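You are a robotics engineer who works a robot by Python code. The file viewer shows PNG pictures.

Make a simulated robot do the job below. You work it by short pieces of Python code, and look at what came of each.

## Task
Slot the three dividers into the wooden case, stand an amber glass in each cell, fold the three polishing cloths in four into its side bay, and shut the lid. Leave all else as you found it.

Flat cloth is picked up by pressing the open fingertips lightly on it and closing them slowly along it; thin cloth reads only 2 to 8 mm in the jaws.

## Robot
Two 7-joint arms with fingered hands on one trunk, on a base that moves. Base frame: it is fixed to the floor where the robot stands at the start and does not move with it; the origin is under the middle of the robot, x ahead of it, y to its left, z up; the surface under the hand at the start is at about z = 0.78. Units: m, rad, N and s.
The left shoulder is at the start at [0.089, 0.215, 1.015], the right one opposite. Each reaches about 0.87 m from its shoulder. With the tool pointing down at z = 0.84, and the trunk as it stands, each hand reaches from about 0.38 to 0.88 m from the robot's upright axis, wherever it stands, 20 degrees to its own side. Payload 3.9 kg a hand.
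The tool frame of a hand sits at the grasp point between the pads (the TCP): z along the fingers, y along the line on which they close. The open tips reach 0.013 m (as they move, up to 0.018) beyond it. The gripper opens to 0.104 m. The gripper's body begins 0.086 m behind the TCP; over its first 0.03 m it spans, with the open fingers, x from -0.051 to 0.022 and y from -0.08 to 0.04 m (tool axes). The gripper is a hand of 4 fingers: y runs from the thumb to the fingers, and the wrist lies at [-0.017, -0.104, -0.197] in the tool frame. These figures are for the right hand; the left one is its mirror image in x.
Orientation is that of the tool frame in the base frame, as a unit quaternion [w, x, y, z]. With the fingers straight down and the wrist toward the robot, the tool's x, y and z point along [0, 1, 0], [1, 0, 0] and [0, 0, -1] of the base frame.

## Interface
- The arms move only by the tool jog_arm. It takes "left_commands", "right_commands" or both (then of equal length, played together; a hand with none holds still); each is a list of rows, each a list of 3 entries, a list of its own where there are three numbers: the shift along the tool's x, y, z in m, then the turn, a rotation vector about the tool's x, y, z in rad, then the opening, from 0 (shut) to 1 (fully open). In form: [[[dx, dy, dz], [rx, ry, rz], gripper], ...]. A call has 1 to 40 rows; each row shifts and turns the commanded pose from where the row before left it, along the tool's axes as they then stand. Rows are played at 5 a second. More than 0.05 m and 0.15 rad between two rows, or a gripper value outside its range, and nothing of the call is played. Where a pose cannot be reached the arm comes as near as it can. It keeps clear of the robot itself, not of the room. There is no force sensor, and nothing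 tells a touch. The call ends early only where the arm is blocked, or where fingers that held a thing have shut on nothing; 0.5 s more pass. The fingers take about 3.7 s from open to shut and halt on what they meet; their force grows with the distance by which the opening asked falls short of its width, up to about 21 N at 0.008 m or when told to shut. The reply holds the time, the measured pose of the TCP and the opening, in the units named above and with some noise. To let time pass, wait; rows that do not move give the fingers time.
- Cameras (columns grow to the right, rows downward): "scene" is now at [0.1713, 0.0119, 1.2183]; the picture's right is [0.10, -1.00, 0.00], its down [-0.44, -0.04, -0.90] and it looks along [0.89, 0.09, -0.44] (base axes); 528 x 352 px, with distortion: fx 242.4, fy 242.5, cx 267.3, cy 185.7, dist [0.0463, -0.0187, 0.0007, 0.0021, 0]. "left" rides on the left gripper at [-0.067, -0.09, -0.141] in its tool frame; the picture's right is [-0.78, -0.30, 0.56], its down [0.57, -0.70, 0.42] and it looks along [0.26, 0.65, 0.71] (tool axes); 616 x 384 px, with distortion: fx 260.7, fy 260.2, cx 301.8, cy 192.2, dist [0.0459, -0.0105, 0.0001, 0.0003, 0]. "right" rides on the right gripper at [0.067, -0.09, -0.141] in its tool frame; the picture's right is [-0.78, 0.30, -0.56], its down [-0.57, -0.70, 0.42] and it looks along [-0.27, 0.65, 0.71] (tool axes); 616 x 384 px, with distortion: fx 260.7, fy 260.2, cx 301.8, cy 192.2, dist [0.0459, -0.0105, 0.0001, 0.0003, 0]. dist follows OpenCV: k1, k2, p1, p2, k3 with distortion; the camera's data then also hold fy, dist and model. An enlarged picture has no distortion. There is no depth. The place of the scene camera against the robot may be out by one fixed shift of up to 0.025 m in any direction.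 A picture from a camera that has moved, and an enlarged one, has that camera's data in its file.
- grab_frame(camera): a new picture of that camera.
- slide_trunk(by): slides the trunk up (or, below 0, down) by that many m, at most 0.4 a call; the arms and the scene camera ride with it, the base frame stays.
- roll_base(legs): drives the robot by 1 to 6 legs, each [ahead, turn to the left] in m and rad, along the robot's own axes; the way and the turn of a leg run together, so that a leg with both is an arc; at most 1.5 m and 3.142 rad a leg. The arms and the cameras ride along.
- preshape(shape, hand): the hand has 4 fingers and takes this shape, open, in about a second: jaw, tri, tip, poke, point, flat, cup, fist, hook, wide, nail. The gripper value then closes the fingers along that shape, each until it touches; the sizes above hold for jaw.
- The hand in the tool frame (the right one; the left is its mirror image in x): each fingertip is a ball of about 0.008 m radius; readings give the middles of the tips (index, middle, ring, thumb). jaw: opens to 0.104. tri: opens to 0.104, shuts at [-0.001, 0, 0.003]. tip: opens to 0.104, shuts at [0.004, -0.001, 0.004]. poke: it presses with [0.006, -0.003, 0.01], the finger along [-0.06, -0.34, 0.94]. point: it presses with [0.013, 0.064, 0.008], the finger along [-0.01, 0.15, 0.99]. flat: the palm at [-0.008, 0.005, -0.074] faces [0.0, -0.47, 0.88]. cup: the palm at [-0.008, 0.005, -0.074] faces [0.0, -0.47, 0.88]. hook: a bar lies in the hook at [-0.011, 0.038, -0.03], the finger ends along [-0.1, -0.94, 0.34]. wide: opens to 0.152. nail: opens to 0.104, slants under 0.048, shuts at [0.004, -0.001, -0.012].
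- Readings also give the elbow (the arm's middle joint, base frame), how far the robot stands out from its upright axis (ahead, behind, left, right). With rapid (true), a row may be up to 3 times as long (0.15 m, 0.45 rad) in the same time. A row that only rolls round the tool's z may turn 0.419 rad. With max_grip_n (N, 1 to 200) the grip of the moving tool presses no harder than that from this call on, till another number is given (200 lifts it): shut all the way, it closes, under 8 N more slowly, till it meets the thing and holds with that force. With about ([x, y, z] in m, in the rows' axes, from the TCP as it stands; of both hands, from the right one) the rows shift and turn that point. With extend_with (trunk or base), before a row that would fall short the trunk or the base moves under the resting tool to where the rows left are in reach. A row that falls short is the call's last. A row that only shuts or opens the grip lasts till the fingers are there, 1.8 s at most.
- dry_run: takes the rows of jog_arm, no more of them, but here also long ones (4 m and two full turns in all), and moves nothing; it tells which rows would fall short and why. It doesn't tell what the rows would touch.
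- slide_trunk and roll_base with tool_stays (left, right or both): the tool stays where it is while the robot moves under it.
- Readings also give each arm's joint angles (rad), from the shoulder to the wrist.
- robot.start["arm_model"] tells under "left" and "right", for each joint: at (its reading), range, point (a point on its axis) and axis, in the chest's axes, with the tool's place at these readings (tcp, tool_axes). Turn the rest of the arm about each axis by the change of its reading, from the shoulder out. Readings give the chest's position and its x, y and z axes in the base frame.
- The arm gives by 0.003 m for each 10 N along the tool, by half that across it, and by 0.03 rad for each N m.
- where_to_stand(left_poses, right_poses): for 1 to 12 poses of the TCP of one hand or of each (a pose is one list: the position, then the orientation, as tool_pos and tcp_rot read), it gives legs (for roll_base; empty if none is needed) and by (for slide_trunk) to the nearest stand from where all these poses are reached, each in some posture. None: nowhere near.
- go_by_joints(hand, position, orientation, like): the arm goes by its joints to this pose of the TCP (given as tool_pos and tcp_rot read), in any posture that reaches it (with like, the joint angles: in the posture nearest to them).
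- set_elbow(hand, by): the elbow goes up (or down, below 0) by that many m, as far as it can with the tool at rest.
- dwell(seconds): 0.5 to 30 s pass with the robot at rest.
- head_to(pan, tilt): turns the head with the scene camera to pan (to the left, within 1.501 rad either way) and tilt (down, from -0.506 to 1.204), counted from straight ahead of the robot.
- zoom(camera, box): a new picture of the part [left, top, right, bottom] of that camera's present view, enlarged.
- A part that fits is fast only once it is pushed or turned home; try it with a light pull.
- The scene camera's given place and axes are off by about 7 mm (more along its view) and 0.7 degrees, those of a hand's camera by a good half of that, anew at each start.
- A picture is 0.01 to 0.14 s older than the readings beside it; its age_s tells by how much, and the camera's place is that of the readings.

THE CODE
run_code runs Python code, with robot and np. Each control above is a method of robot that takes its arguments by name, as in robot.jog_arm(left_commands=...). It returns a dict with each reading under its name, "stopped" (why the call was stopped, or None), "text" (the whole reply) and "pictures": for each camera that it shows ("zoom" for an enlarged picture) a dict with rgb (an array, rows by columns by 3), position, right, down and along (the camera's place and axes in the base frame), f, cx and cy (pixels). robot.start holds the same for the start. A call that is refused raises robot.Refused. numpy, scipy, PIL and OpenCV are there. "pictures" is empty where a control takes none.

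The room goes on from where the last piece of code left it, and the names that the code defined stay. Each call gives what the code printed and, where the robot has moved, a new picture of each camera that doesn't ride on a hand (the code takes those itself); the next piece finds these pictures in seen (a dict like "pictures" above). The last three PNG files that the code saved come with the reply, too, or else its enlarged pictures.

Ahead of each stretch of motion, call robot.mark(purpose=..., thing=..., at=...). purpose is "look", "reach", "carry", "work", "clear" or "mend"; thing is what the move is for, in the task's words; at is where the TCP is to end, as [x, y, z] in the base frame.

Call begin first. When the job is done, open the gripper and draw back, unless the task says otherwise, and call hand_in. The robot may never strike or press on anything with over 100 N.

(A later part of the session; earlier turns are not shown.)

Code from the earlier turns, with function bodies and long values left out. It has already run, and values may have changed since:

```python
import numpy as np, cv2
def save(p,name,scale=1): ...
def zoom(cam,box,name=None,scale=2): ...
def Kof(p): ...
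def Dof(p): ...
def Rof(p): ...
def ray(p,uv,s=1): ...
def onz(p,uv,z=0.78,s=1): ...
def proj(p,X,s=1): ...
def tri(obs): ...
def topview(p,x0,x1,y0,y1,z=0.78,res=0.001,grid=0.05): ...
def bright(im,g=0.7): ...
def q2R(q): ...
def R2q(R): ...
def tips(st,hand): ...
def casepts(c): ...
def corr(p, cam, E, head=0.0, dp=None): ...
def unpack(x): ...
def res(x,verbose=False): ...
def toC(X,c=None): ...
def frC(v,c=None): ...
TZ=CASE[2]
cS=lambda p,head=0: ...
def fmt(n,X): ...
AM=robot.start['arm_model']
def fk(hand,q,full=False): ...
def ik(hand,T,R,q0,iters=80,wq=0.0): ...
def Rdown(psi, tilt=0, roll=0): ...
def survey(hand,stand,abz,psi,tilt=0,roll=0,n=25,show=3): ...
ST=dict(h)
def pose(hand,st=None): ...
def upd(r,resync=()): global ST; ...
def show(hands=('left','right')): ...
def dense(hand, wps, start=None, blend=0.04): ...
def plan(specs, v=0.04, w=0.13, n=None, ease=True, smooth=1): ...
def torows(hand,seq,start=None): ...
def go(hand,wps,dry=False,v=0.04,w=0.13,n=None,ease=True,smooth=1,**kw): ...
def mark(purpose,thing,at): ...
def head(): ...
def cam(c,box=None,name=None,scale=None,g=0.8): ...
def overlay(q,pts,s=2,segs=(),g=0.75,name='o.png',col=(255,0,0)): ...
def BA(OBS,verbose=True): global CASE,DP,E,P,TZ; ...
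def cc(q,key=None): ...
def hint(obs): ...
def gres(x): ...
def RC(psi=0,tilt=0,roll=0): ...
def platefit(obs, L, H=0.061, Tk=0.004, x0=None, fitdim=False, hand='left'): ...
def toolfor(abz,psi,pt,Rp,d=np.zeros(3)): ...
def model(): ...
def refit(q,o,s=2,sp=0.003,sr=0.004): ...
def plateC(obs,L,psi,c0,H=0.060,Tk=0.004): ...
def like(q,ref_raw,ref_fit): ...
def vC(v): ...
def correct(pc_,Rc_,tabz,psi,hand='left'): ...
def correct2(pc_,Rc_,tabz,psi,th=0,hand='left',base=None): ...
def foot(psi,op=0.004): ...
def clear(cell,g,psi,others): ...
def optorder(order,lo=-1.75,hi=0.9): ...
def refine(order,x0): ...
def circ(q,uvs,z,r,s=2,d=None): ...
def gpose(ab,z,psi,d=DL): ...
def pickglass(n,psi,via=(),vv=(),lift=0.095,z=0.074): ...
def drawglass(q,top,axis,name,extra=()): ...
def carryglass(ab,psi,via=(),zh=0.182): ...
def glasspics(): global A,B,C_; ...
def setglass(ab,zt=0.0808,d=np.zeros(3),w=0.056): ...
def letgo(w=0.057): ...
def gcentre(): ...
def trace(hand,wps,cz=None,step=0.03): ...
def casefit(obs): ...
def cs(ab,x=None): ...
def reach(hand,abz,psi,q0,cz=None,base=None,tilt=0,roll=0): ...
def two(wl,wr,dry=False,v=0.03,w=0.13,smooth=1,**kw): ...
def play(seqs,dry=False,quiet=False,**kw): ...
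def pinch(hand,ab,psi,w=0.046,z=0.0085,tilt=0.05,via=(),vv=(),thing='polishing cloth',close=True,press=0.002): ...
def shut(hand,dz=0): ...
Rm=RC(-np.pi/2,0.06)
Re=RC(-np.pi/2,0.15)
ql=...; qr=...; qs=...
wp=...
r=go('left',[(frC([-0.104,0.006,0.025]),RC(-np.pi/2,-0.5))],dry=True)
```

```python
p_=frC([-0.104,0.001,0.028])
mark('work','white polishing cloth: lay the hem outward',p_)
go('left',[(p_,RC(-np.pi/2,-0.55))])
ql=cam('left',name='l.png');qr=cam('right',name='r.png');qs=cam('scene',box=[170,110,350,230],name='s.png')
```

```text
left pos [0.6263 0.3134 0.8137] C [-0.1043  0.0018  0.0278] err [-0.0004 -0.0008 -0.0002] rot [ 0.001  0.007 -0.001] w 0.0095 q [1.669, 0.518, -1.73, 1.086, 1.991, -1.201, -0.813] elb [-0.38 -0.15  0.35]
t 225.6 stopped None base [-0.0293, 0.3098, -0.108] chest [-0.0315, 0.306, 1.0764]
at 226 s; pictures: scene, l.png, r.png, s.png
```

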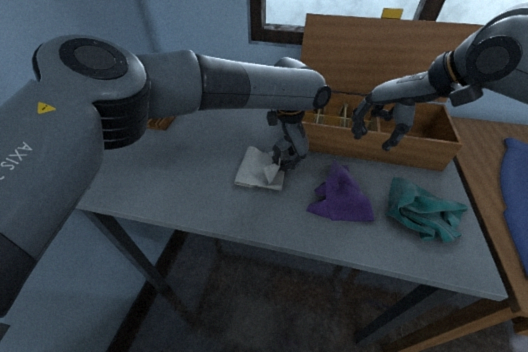

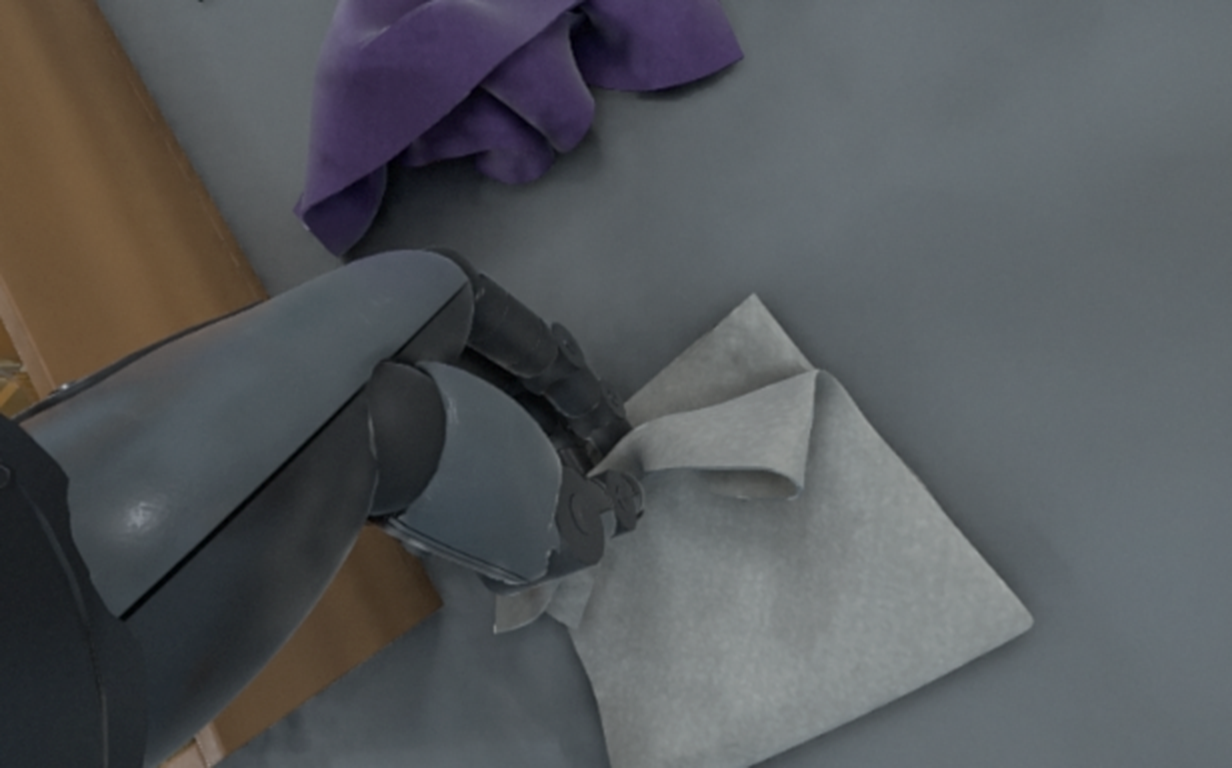

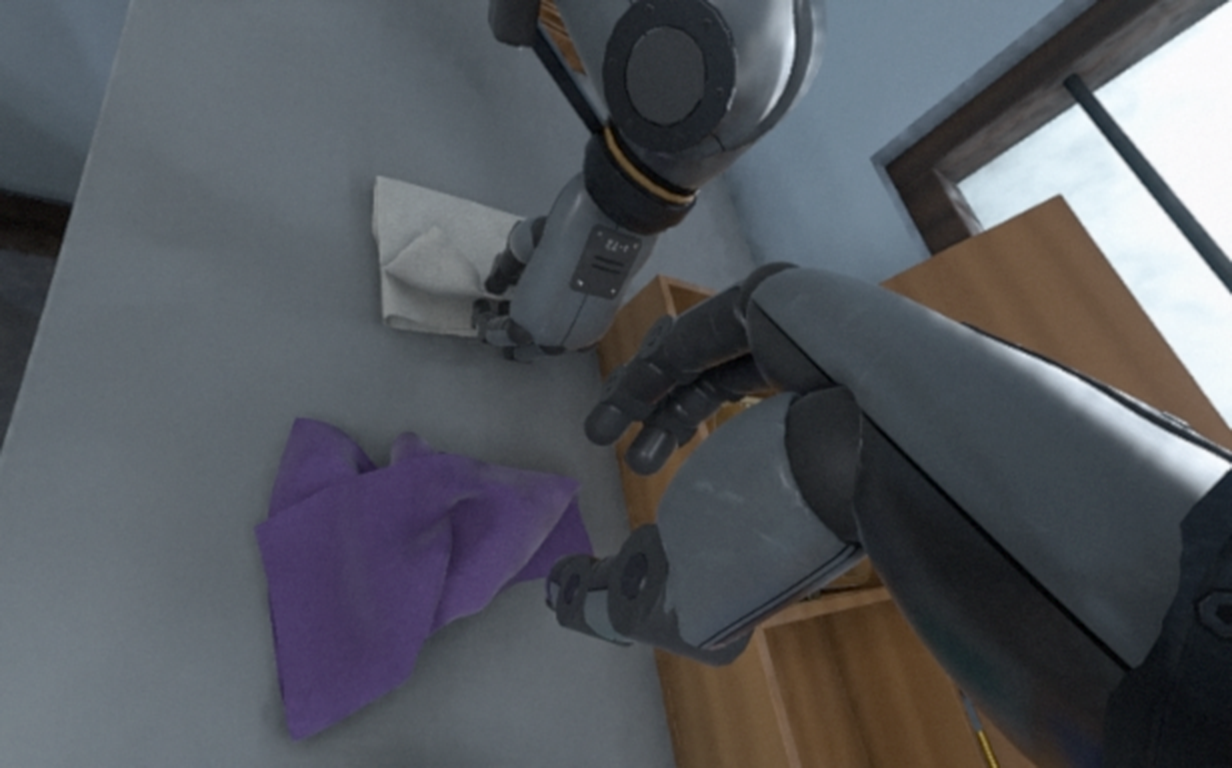

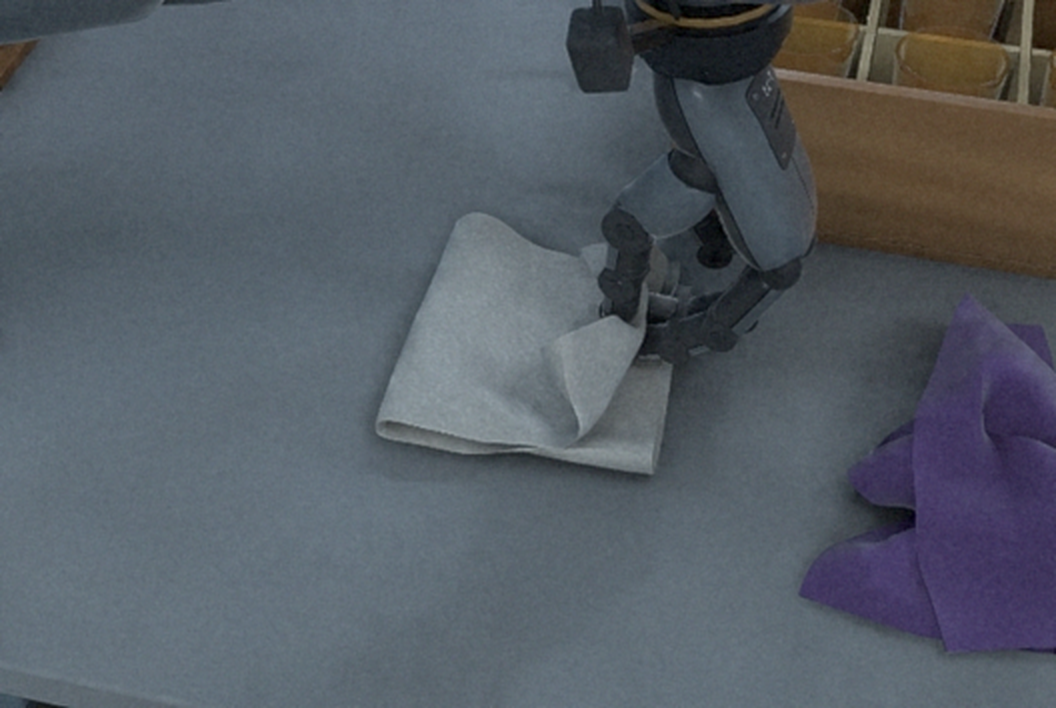

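```python
wp=[(frC([-0.104,0.008,0.029]),RC(-np.pi/2,-0.25),0.25),(frC([-0.104,0.04,0.031]),RC(-np.pi/2,0.0),0.28),(frC([-0.104,0.05,0.05]),),(frC([-0.11,0.0,0.12]),RC(-np.pi/2,0.0),0.35)]
r=go('left',wp,dry=True)
if 'every row' in r['text']:
    mark('clear','white polishing cloth',wp[-1][0])
    go('left',wp,v=[0.01,0.014,0.02,0.035])
    ql=cam('left',name='l.png');qr=cam('right',name='r.png');qs=cam('scene',box=[170,110,350,230],name='s.png')
```

```text
dry 9 every row is in reach
left fingertips at the last pose, as now bent (base frame): [[0.61, 0.303, 0.903], [0.63, 0.304, 0.904], [0.65, 0.316, 0.97], [0.62, 0.32, 0.906]]
left pos [0.6193 0.3155 0.9063] C [-0.1115  0.0007  0.1204] err [-0.0016 -0.0005  0.0004] rot [0.004 0.004 0.003] w 0.0361 q [1.588, 0.855, -1.426, 1.234, 2.311, -1.161, -1.047] elb [-0.41 -0.25  0.36]
t 228.0 stopped None base [-0.0293, 0.3098, -0.108] chest [-0.0314, 0.3059, 1.0774]
at 228 s; pictures: scene, l.png, r.png, s.png
```

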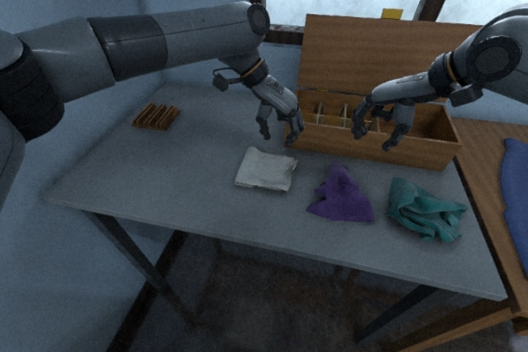

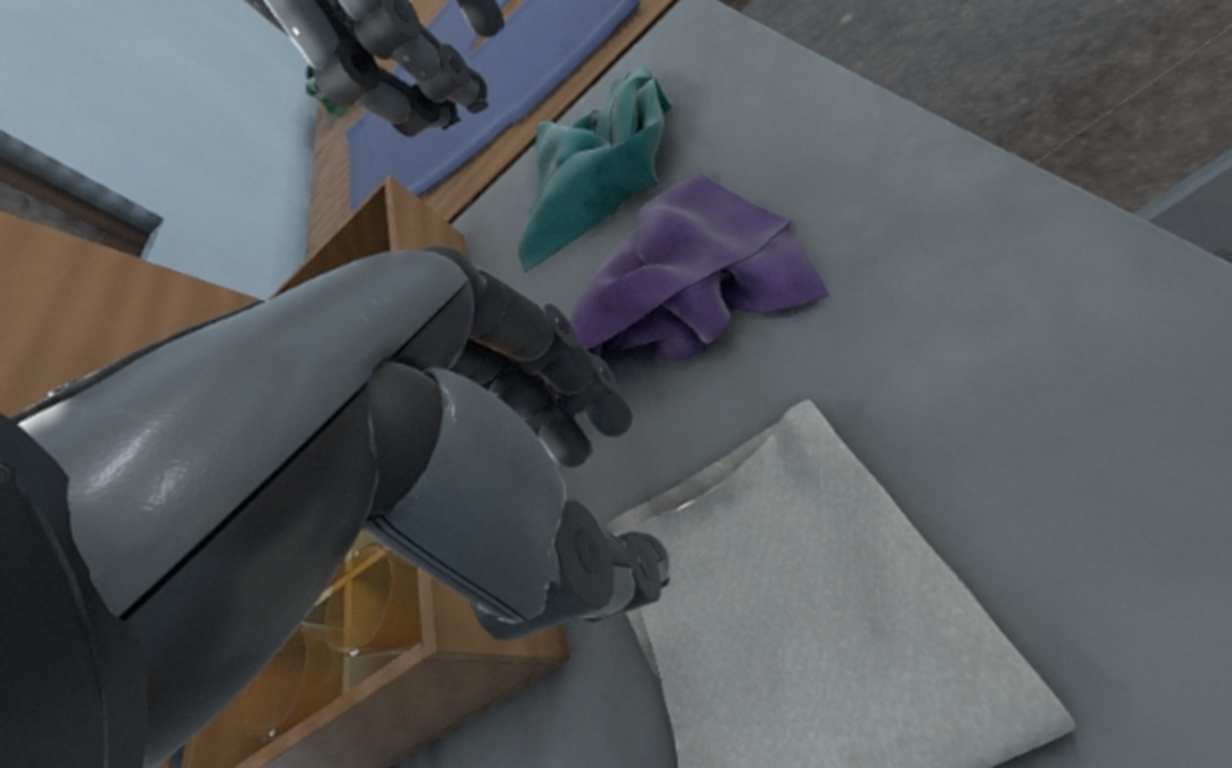

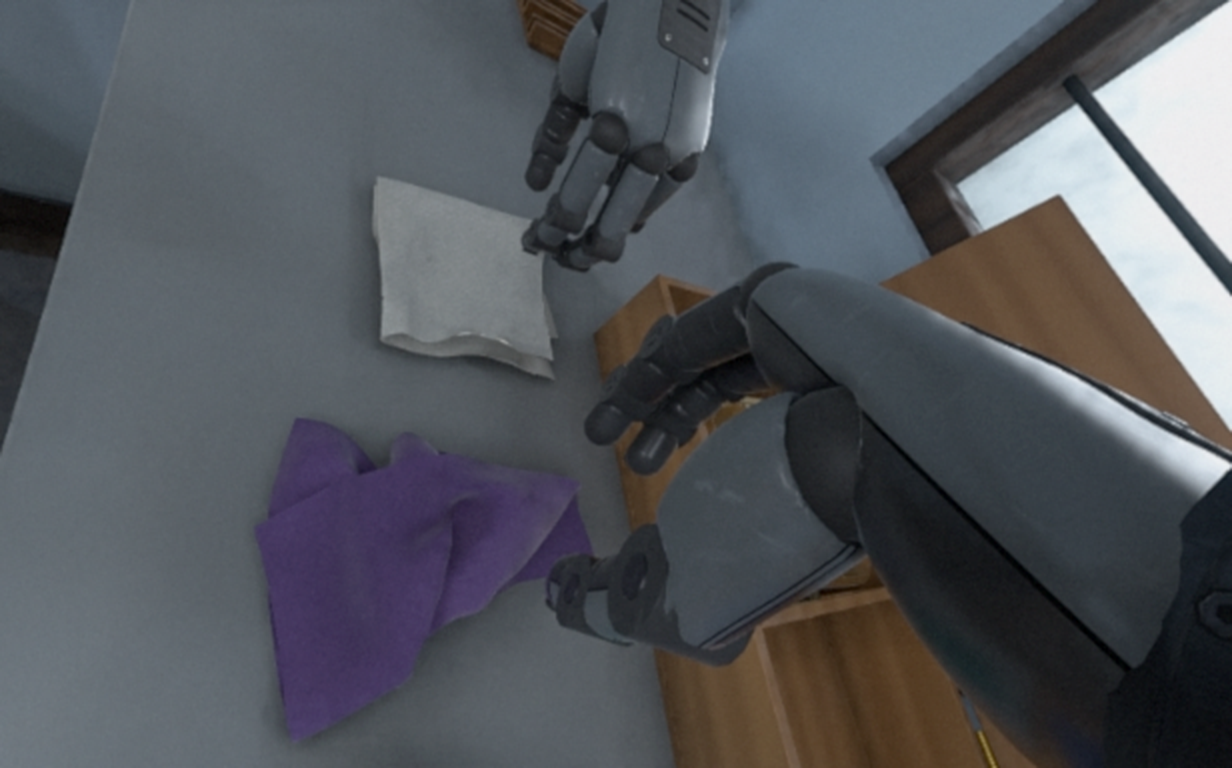

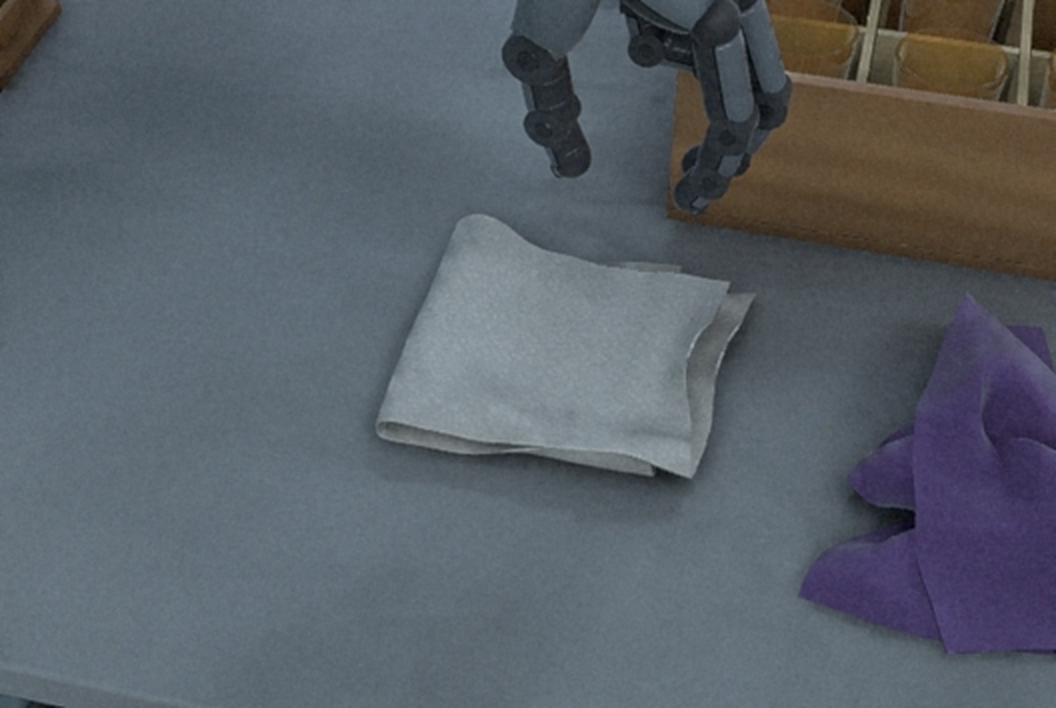

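```python
for nm,uv,h in [('near crease',(377,178),0.008),('mid crease',(455,197),0.008),('far crease',(535,219),0.008),('near right',(380,340),0.008),('far right',(555,380),0.004),('top far right',(553,360),0.01)]:
    print(nm,toC(onz(qr,uv,TZ+h,2)).round(4))
for nm,uv,h in [('near crease',(378,430),0.007),('far crease',(465,216),0.007),('nr',(692,476),0.005)]:
    print(nm,toC(onz(qs,uv,TZ+h,2)).round(4))
print('left cam near crease',toC(onz(ql,(1073,727),TZ+0.007,2)).round(4))
wl=[(frC([-0.14,-0.17,0.15]),RC(-1.4),0.35),(frC([-0.16,-0.32,0.15]),RC(-1.2),0.35)]
wr=[(frC([-0.125,0.05,0.13]),RC(1.35,-0.06),0.39),(frC([-0.107,-0.083,0.045]),RC(np.pi/2,-0.12),0.39)]
trace('right',wr+[(frC([-0.107,-0.083,0.01]),)]);trace('left',wl)
r=two(wl,wr,dry=True,v=0.04)
if 'every row' in r['text']:
    mark('reach','white polishing cloth (folded), at its crease',wr[-1][0])
    two(wl,wr,v=0.04)
    ql=cam('left',name='l.png');qr=cam('right',name='r.png');qs=cam('scene',box=[170,110,350,230],name='s.png')
    print(toC(np.array(ST['right_fingertips'])).round(4))
```

```text
near crease [-0.1793 -0.092   0.008 ]
mid crease [-0.1196 -0.098   0.008 ]
far crease [-0.045  -0.1022  0.008 ]
near right [-0.1789  0.0476  0.008 ]
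far right [-0.0477  0.0598  0.004 ]
top far right [-0.0506  0.0453  0.01  ]
near crease [-0.1824 -0.0987  0.007 ]
far crease [-0.0288 -0.1018  0.007 ]
nr [-0.1745  0.0431  0.005 ]
left cam near crease [-0.1777 -0.0989  0.007 ]
err 0.0110 minb -0.025 margin 0.29 [ 1.51 -0.12 -0.98  0.36  1.59 -1.15 -0.9 ] elb [-0.41  0.18  0.27] wr [-0.1   0.    0.22]
err 0.0001 minb -0.423 margin 0.45 [ 1.47  1.42 -1.43  1.2   2.41 -1.33 -1.22] elb [-0.53 -0.36  0.37] wr [-0.18 -0.42  0.35]
dry 10 right hand would fall short: row 10 (row 10: the arm is stretched; short by 0.012 m and 0.017 rad; no clear posture reaches the last pose from here; it does with the base 0.1 m ahead and 0.0 to the left; it does with the tool turned by [-0.07, -0.506, 0.07] rad about the base axes; with extend_with the robot looks for a place from which the rows are in reach)
left fingertips at the last pose, as now bent (base frame): [[0.614, 0.612, 0.932], [0.633, 0.616, 0.932], [0.644, 0.652, 0.99], [0.611, 0.665, 0.933]]
right fingertips at the last pose, as now bent (base frame): [[0.63, 0.427, 0.823], [0.65, 0.424, 0.823], [0.665, 0.393, 0.885], [0.631, 0.37, 0.831]]
at 228 s; pictures: scene
```

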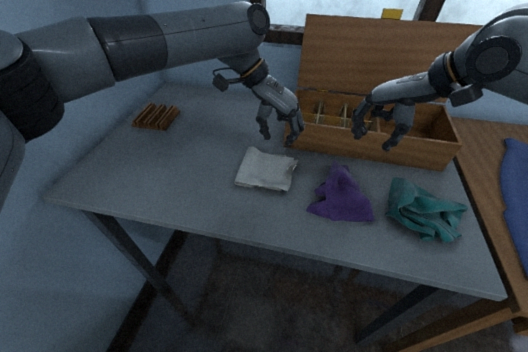

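```python
q0=np.array(ST['right_joint angles'])
for d in (0.08,0.10,0.12):
    print(d)
    q=reach('right',(-0.107,-0.083,0.01),np.pi/2,q0,base=d,tilt=-0.12)
    q=reach('right',(0.0,0.25,0.28),0.5,q,base=d)
    q=reach('right',(0.13,0.346,0.27),0,q,base=d)
    q=reach('right',(0.15,0.346,0.14),0,q,base=d)
    q=reach('right',(0.065,0.346,0.035),0,q,base=d)
    q=reach('right',(-0.22,0.2,0.15),0.3,q,base=d)
    q=reach('right',(-0.24,0.22,0.01),0.8,q,base=d)
    q=reach('left',(-0.22,-0.05,0.15),-0.3,np.array(ST['left_joint angles']),base=d)
print(AM['right']['range'])
```

```text
0.08
right (-0.107, -0.083, 0.01) 1.5707963267948966 err 0.000 margin 0.67 [ 1.41  0.27 -1.29  1.19  1.64 -1.   -0.42] elb [-0.29  0.28  0.26]
right (0.0, 0.25, 0.28) 0.5 err 0.000 margin 0.83 [ 1.56  1.19 -1.14  1.63  1.59 -1.18  0.38] elb [-0.37  0.5   0.38]
right (0.13, 0.346, 0.27) 0 err 0.000 margin 0.82 [ 1.65  0.84 -1.27  0.87  1.42 -1.18  0.45] elb [-0.31  0.42  0.38]
right (0.15, 0.346, 0.14) 0 err 0.000 margin 0.81 [ 1.47  0.77 -1.32  0.85  1.36 -0.97  0.5 ] elb [-0.3   0.41  0.32]
right (0.065, 0.346, 0.035) 0 err 0.000 margin 1.05 [ 1.24  1.08 -1.4   1.46  1.06 -0.83  0.93] elb [-0.36  0.51  0.29]
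right (-0.22, 0.2, 0.15) 0.3 err 0.067 margin 0.03 [ 0.93  1.41 -0.82  2.48  1.03 -1.33  1.21] elb [-0.44  0.58  0.31]
right (-0.24, 0.22, 0.01) 0.8 err 0.017 margin 0.03 [ 0.54  1.46 -0.95  2.48  0.82 -0.8   0.61] elb [-0.49  0.6   0.27]
left (-0.22, -0.05, 0.15) -0.3 err 0.069 margin 0.03 [ 2.4   1.6  -2.41  2.48  1.07 -0.77  1.25] elb [-0.53 -0.36  0.46]
0.1
right (-0.107, -0.083, 0.01) 1.5707963267948966 err 0.000 margin 0.72 [ 1.4   0.32 -1.31  1.31  1.6  -0.98 -0.34] elb [-0.27  0.3   0.26]
right (0.0, 0.25, 0.28) 0.5 err 0.000 margin 0.78 [ 1.55  1.24 -1.12  1.73  1.59 -1.18  0.42] elb [-0.36  0.52  0.38]
right (0.13, 0.346, 0.27) 0 err 0.000 margin 0.81 [ 1.62  0.95 -1.25  1.07  1.39 -1.2   0.54] elb [-0.31  0.45  0.38]
right (0.15, 0.346, 0.14) 0 err 0.000 margin 1.02 [ 1.44  0.89 -1.32  1.06  1.31 -0.98  0.6 ] elb [-0.3   0.45  0.32]
right (0.065, 0.346, 0.035) 0 err 0.000 margin 0.94 [ 1.21  1.14 -1.39  1.57  1.02 -0.85  0.99] elb [-0.35  0.52  0.3 ]
right (-0.22, 0.2, 0.15) 0.3 err 0.089 margin 0.03 [ 0.65  1.23 -0.56  2.48  0.95 -1.54  1.13] elb [-0.42  0.57  0.24]
right (-0.24, 0.22, 0.01) 0.8 err 0.038 margin 0.03 [ 0.1   1.14 -0.52  2.48  0.78 -1.1   0.37] elb [-0.52  0.58  0.16]
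left (-0.22, -0.05, 0.15) -0.3 err 0.114 margin 0.03 [ 2.53  1.68 -2.54  2.48  1.06 -0.8   1.24] elb [-0.53 -0.37  0.45]
0.12
right (-0.107, -0.083, 0.01) 1.5707963267948966 err 0.000 margin 0.76 [ 1.39  0.35 -1.33  1.42  1.56 -0.96 -0.26] elb [-0.25  0.31  0.26]
right (0.0, 0.25, 0.28) 0.5 err 0.000 margin 0.69 [ 1.53  1.3  -1.1   1.82  1.59 -1.18  0.46] elb [-0.35  0.53  0.38]
right (0.13, 0.346, 0.27) 0 err 0.000 margin 0.79 [ 1.59  1.04 -1.23  1.22  1.37 -1.22  0.61] elb [-0.3   0.47  0.38]
right (0.15, 0.346, 0.14) 0 err 0.000 margin 1.01 [ 1.41  0.98 -1.31  1.22  1.27 -1.    0.68] elb [-0.29  0.47  0.33]
right (0.065, 0.346, 0.035) 0 err 0.000 margin 0.84 [ 1.19  1.2  -1.38  1.67  0.98 -0.86  1.04] elb [-0.34  0.53  0.3 ]
right (-0.22, 0.2, 0.15) 0.3 err 0.105 margin 0.03 [ 0.47  0.94 -0.44  2.48  0.78 -1.8   1.01] elb [-0.41  0.53  0.15]
right (-0.24, 0.22, 0.01) 0.8 err 0.050 margin 0.03 [-0.13  0.59 -0.35  2.48  0.58 -1.49  0.03] elb [-0.56  0.48  0.04]
left (-0.22, -0.05, 0.15) -0.3 err 0.170 margin 0.03 [ 2.54  1.85 -2.54  2.48  1.06 -0.91  1.16] elb [-0.54 -0.39  0.42]
[[-1.15192, 2.96706], [-0.40143, 2.56563], [-2.56563, 2.56563], [0.03491, 2.51327], [-2.86234, 2.86234], [-2.00713, 2.00713], [-3.00197, 3.00197]]
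at 228 s; pictures: none, as the robot has not moved
```

```python
d=0.08
hd=ST['base'][2] if 'base' in ST else None
print([k for k in ST.keys()])
fw=np.array([np.cos(-0.108),np.sin(-0.108),0])*d
wl=[(frC([-0.16,-0.17,0.15]),RC(-1.4),0.35),(frC([-0.14,-0.32,0.15])-fw,RC(-1.2),0.35)]
wr=[(frC([-0.17,0.05,0.13]),RC(1.35,-0.06),0.39),(frC([-0.107,-0.083,0.05])-fw,RC(np.pi/2,-0.12),0.39)]
r=two(wl,wr,dry=True,v=0.04)
if 'every row' in r['text']:
    mark('reach','white polishing cloth (folded), at its crease',wr[-1][0]+fw)
    two(wl,wr,v=0.04)
    upd(robot.roll_base(legs=[[d,0]]),resync=('left','right'));show()
    ql=cam('left',name='l.png');qr=cam('right',name='r.png');qs=cam('scene',name='s.png')
    print(toC(np.array(ST['right_fingertips'])).round(4))
```

```text
['stopped', 'text', 'time', 'left_tool_pos', 'left_tcp_rot', 'left_grip_width', 'left_shape', 'left_fingertips', 'left_joint angles', 'left_elbow', 'right_tool_pos', 'right_tcp_rot', 'right_grip_width', 'right_shape', 'right_fingertips', 'right_joint angles', 'right_elbow', "left joints allow a turn about the tool's z of", 'trunk travel left (down, up)', 'robot x, y, heading', 'stands out', 'chest position', 'chest axes', 'head pan, tilt', 'pictures']
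dry 10 every row is in reach
left fingertips at the last pose, as now bent (base frame): [[0.554, 0.617, 0.932], [0.574, 0.622, 0.932], [0.585, 0.658, 0.99], [0.551, 0.671, 0.933]]
right fingertips at the last pose, as now bent (base frame): [[0.551, 0.435, 0.828], [0.57, 0.432, 0.828], [0.585, 0.402, 0.89], [0.552, 0.379, 0.836]]
left pos [0.5575 0.6455 0.9357] C [-0.2196 -0.3171  0.1498] err [ 0.0003 -0.0001 -0.0002] rot [-0.002  0.004  0.008] w 0.0361 q [1.47, 1.655, -1.456, 1.525, 2.436, -1.248, -1.187] elb [-0.59 -0.39  0.39]
right pos [0.5554 0.4067 0.8348] C [-0.1877 -0.0805  0.0489] err [-0.0007  0.0003 -0.0011] rot [-0.002 -0.002 -0.   ] w 0.0395 q [1.461, 0.318, -1.262, 1.251, 1.665, -1.049, -0.389] elb [-0.37  0.29  0.28]
t 230.5 stopped None base [-0.0293, 0.3098, -0.108] chest [-0.0312, 0.3062, 1.0772]
left pos [0.6371 0.6353 0.9365] C [-0.1394 -0.3184  0.1506] err [0. 0. 0.] rot [0. 0. 0.] w 0.0361 q [1.47, 1.653, -1.456, 1.524, 2.435, -1.248, -1.185] elb [-0.51 -0.39  0.39]
right pos [0.6348 0.3971 0.8361] C [-0.1078 -0.0823  0.0502] err [0. 0. 0.] rot [0. 0. 0.] w 0.0395 q [1.463, 0.314, -1.26, 1.243, 1.67, -1.054, -0.393] elb [-0.29  0.29  0.28]
t 232.1 stopped None base [0.052, 0.2994, -0.11] chest [0.0476, 0.2972, 1.0773]
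[[-0.6747  0.3719 -0.782 ]
 [-0.6944  0.375  -0.7823]
 [-0.7086  0.412  -0.8399]
 [-0.6759  0.429  -0.7828]]
at 232 s; pictures: scene, l.png, r.png, s.png
```

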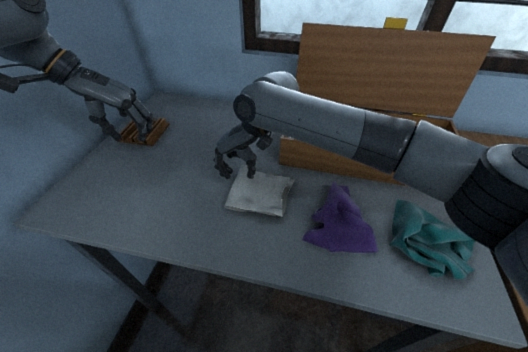

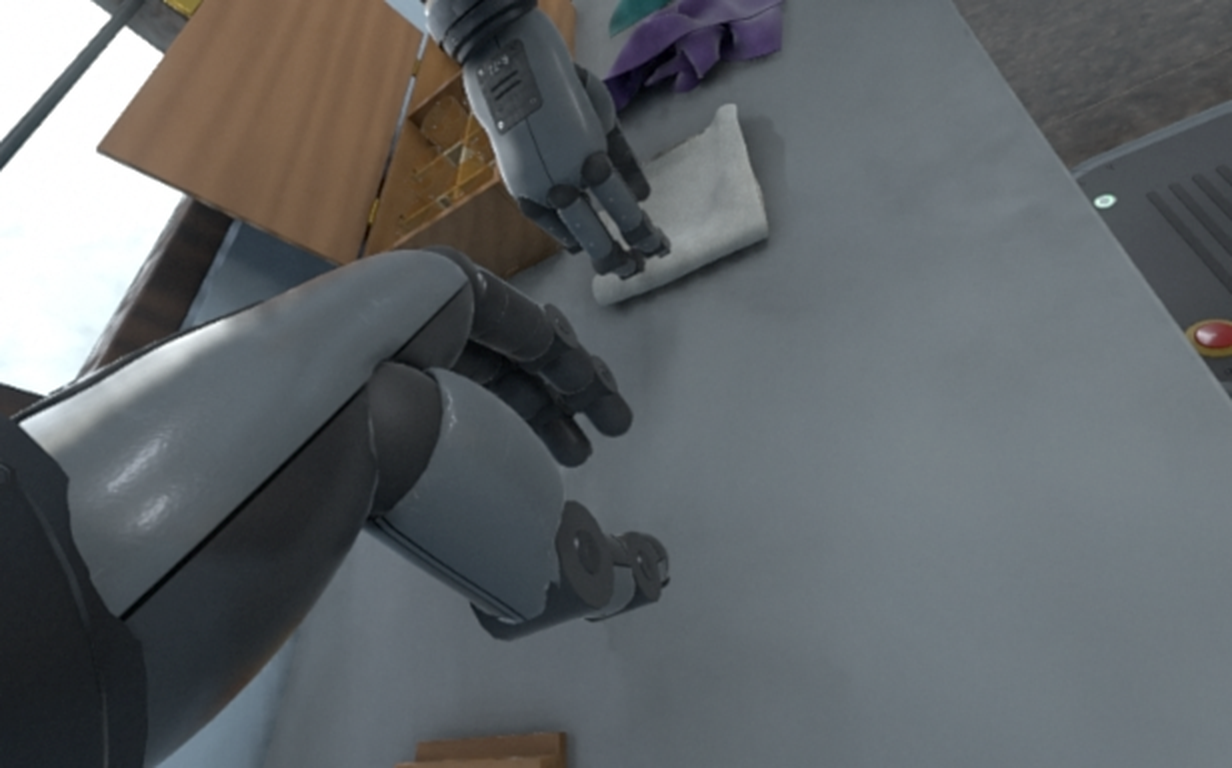

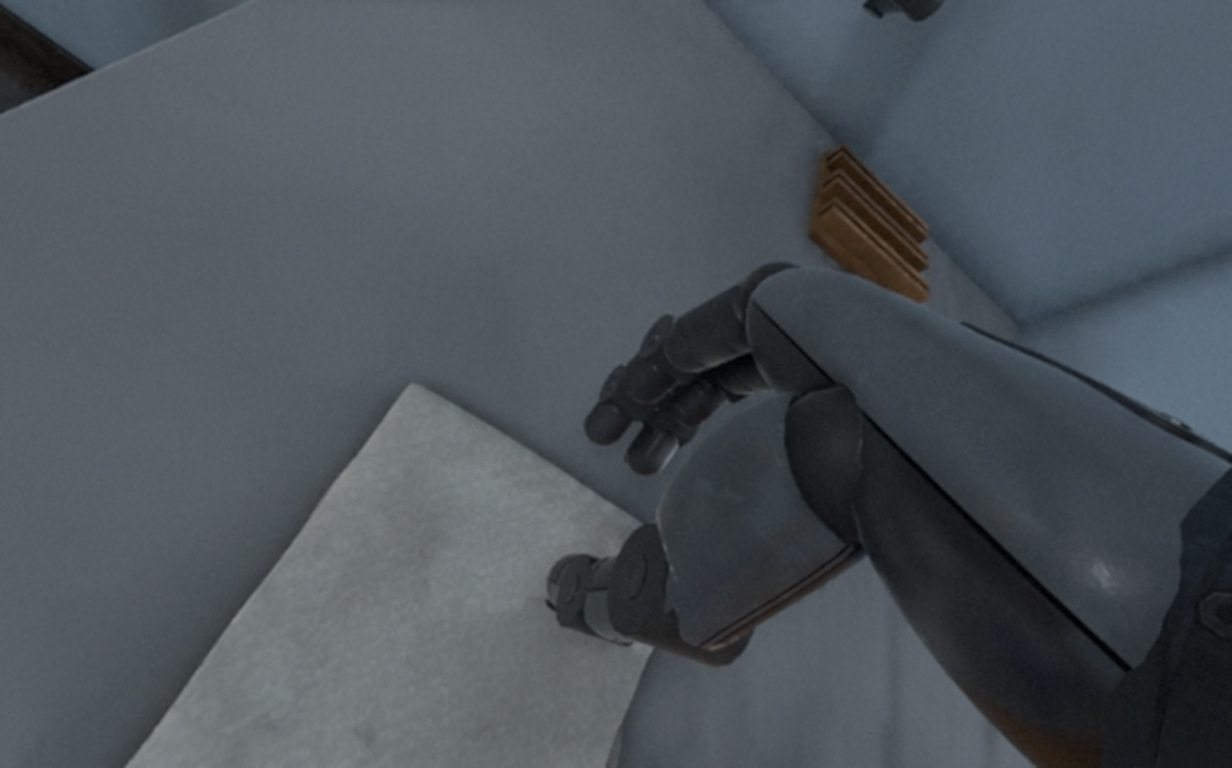

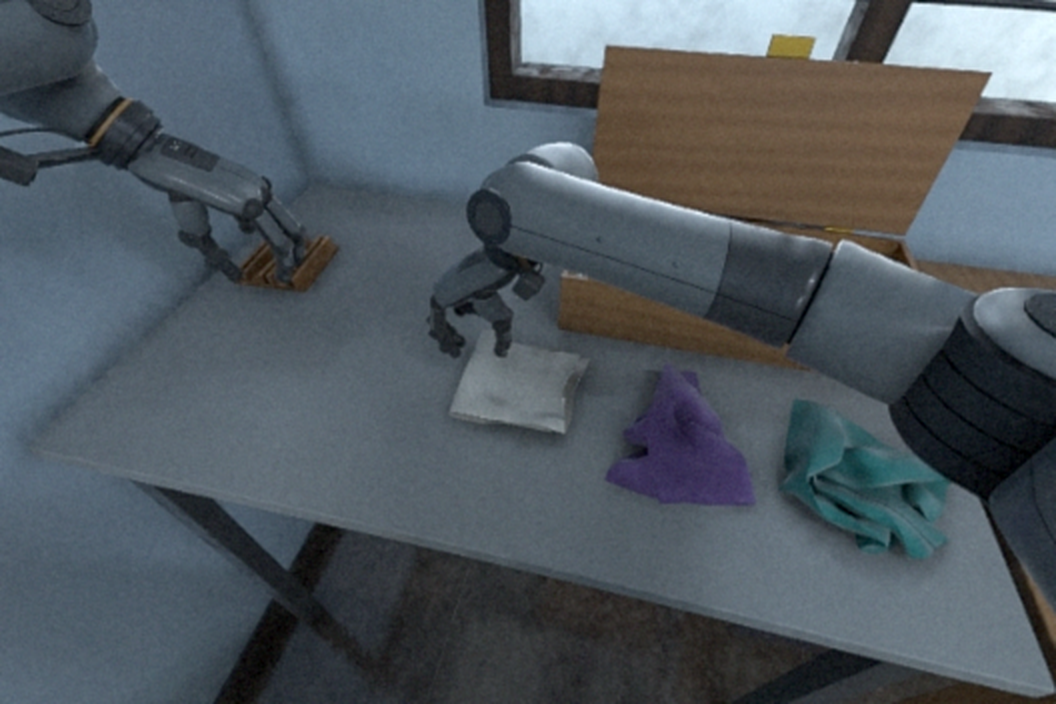

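```python
for nm,uv,h in [('near crease',(412,383),0.008),('mid',(560,468),0.008),('far',(640,520),0.008)]:
    print(nm,toC(onz(qr,uv,TZ+h,2)).round(4))
for nm,uv,h in [('near crease',(766,232),0.007),('far',(597,296),0.007)]:
    print(nm,toC(onz(ql,uv,TZ+h,2)).round(4))
print(toC(tips(ST,'right')).round(4))
```

```text
near crease [-0.1808 -0.0983  0.008 ]
mid [-0.1134 -0.1023  0.008 ]
far [-0.0696 -0.1026  0.008 ]
near crease [-0.1767 -0.1024  0.007 ]
far [-0.0329 -0.0891  0.007 ]
[[-0.1168 -0.1098  0.0431]
 [-0.0969 -0.1095  0.0434]
 [-0.0775 -0.082   0.1046]
 [-0.1075 -0.054   0.0505]]
at 232 s; pictures: none, as the robot has not moved
```

```python
p_=frC([-0.107,-0.086,0.010]);R_=RC(np.pi/2,-0.12)
mark('reach','white polishing cloth (folded), at its crease',p_)
go('right',[(p_+[0,0,0.018],R_,0.39),(p_+[0,0,0.006],),(p_,)],v=[0.015,0.008,0.003],smooth=0)
print(toC(tips(ST,'right')).round(4))
shut('right')
ql=cam('left',box=[250,40,420,170],name='l.png');qr=cam('right',name='r.png');qs=cam('scene',box=[190,130,340,230],name='s.png')
```

```text
right pos [0.6372 0.4006 0.7955] C [-0.1059 -0.0861  0.0096] err [ 0.0011 -0.0001 -0.0004] rot [-0.001  0.004 -0.001] w 0.0395 q [1.408, 0.264, -1.285, 1.185, 1.634, -1.011, -0.428] elb [-0.29  0.28  0.26]
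t 234.0 stopped None base [0.052, 0.2994, -0.11] chest [0.049, 0.2975, 1.0773]
[[-0.1149 -0.1136  0.0025]
 [-0.095  -0.1133  0.0027]
 [-0.0755 -0.0858  0.0639]
 [-0.1056 -0.0578  0.0099]]
right pos [0.6373 0.4009 0.7956] C [-0.1058 -0.0864  0.0097] err [ 0.0012  0.0002 -0.0003] rot [ 0.     0.001 -0.   ] w 0.0087 q [1.41, 0.264, -1.285, 1.185, 1.634, -1.011, -0.426] elb [-0.29  0.28  0.26]
t 236.5 stopped None base [0.052, 0.2994, -0.11] chest [0.049, 0.2975, 1.0773]
[[0.0082, 0.0119, 0.0044], [-0.0112, 0.0114, 0.0034], [-0.03, -0.0045, -0.0644], [0.0005, -0.0058, -0.0002]]
at 237 s; pictures: scene, l.png, r.png, s.png
```

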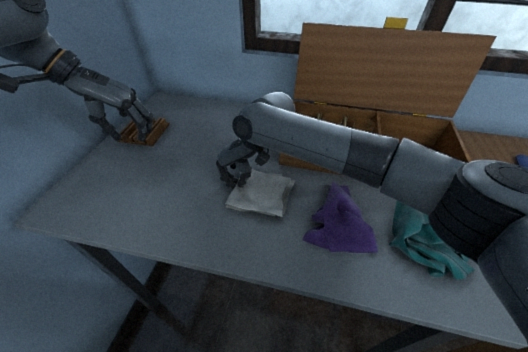

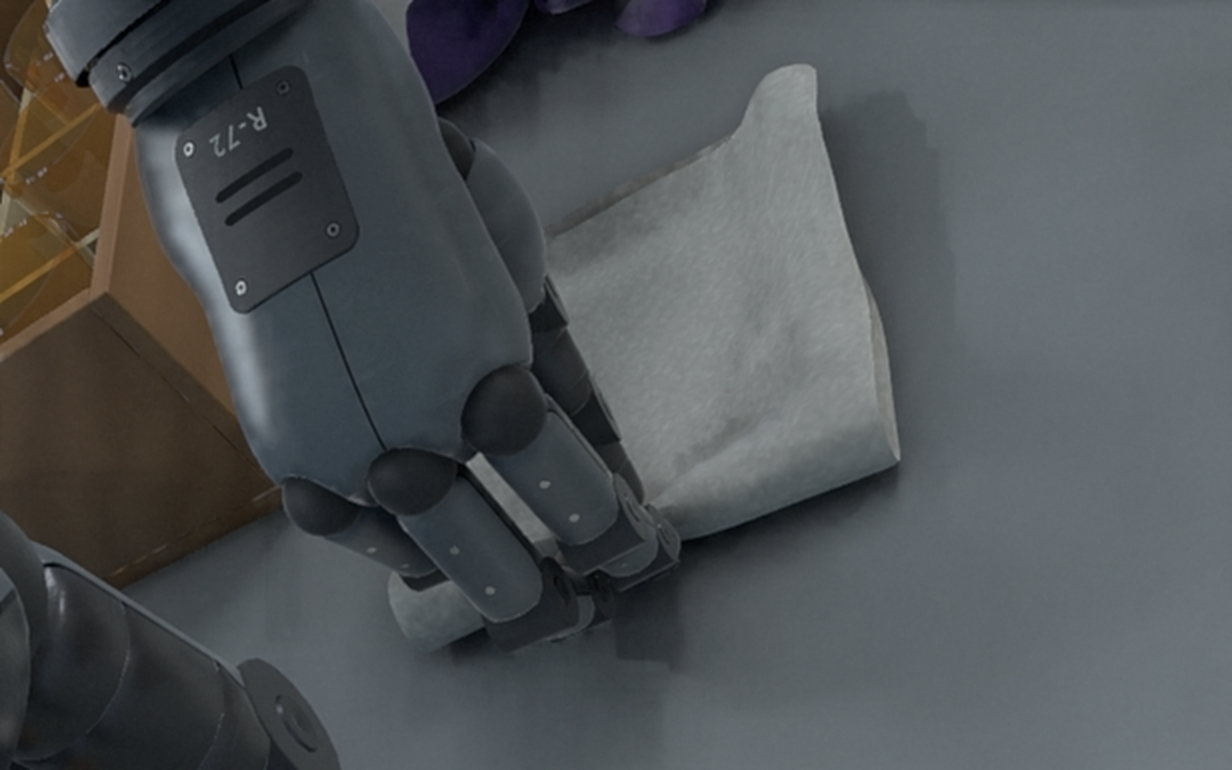

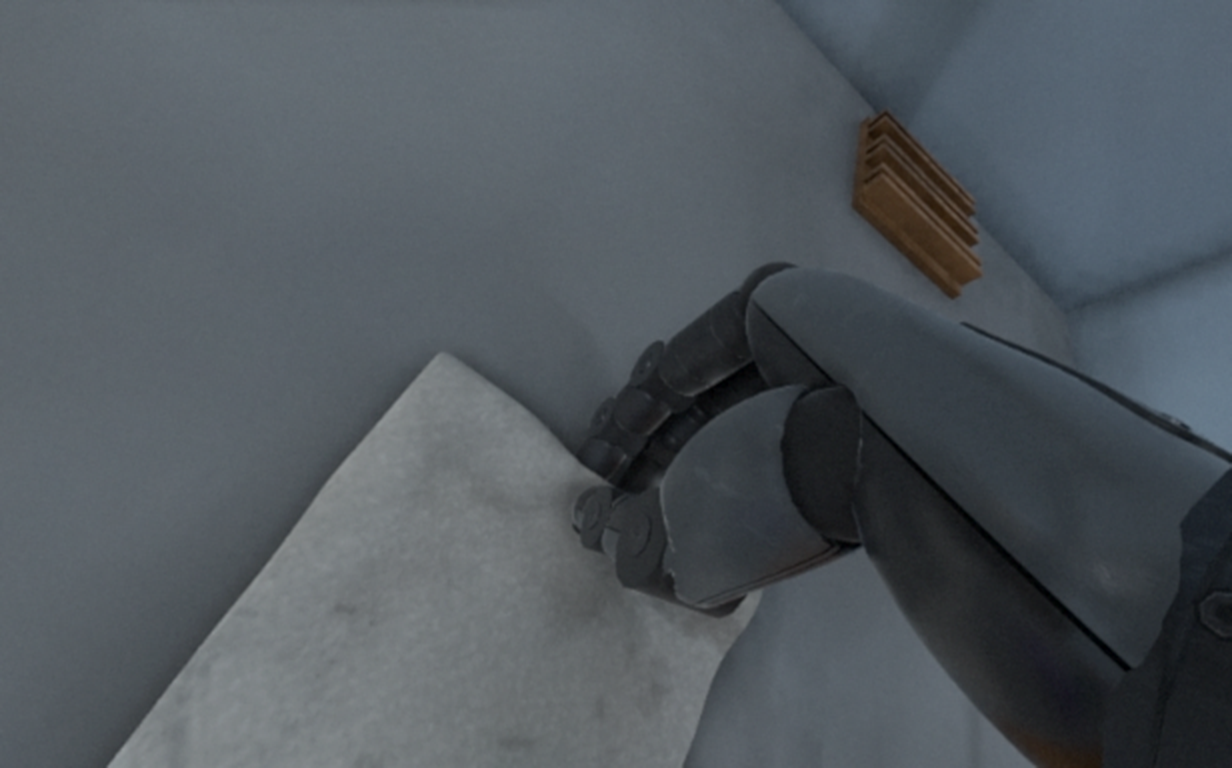

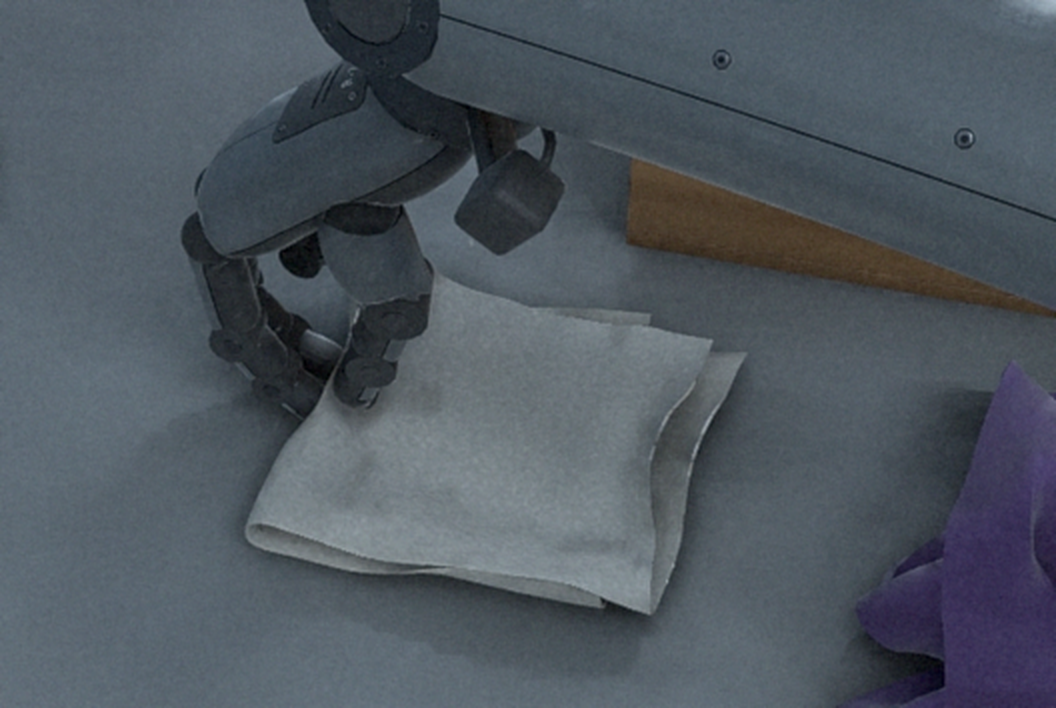

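```python
wp=[(frC([-0.107,-0.085,0.04]),RC(np.pi/2,-0.12)),(frC([-0.11,-0.06,0.12]),RC(np.pi/2,-0.06)),(frC([-0.11,-0.02,0.19]),RC(1.35,0))]
r=go('right',wp,dry=True)
if 'every row' in r['text']:
    mark('carry','white polishing cloth, to the side bay',frC([0.065,0.346,0.04]))
    go('right',wp,v=[0.012,0.022,0.028])
    ql=cam('left',name='l.png');qr=cam('right',name='r.png');qs=cam('scene',box=[170,70,380,210],name='s.png')
```

```text
dry 7 every row is in reach
right fingertips at the last pose, as now bent (base frame): [[0.622, 0.35, 0.971], [0.639, 0.342, 0.972], [0.651, 0.321, 1.039], [0.622, 0.332, 0.975]]
right pos [0.6247 0.3364 0.9755] C [-0.1091 -0.0207  0.1896] err [ 0.001   0.0006 -0.0004] rot [0.005 0.003 0.   ] w 0.0061 q [1.527, 0.677, -1.117, 1.625, 1.691, -1.086, -0.063] elb [-0.3   0.38  0.34]
t 239.3 stopped None base [0.052, 0.2994, -0.11] chest [0.049, 0.2976, 1.0772]
at 240 s; pictures: scene, l.png, r.png, s.png
```

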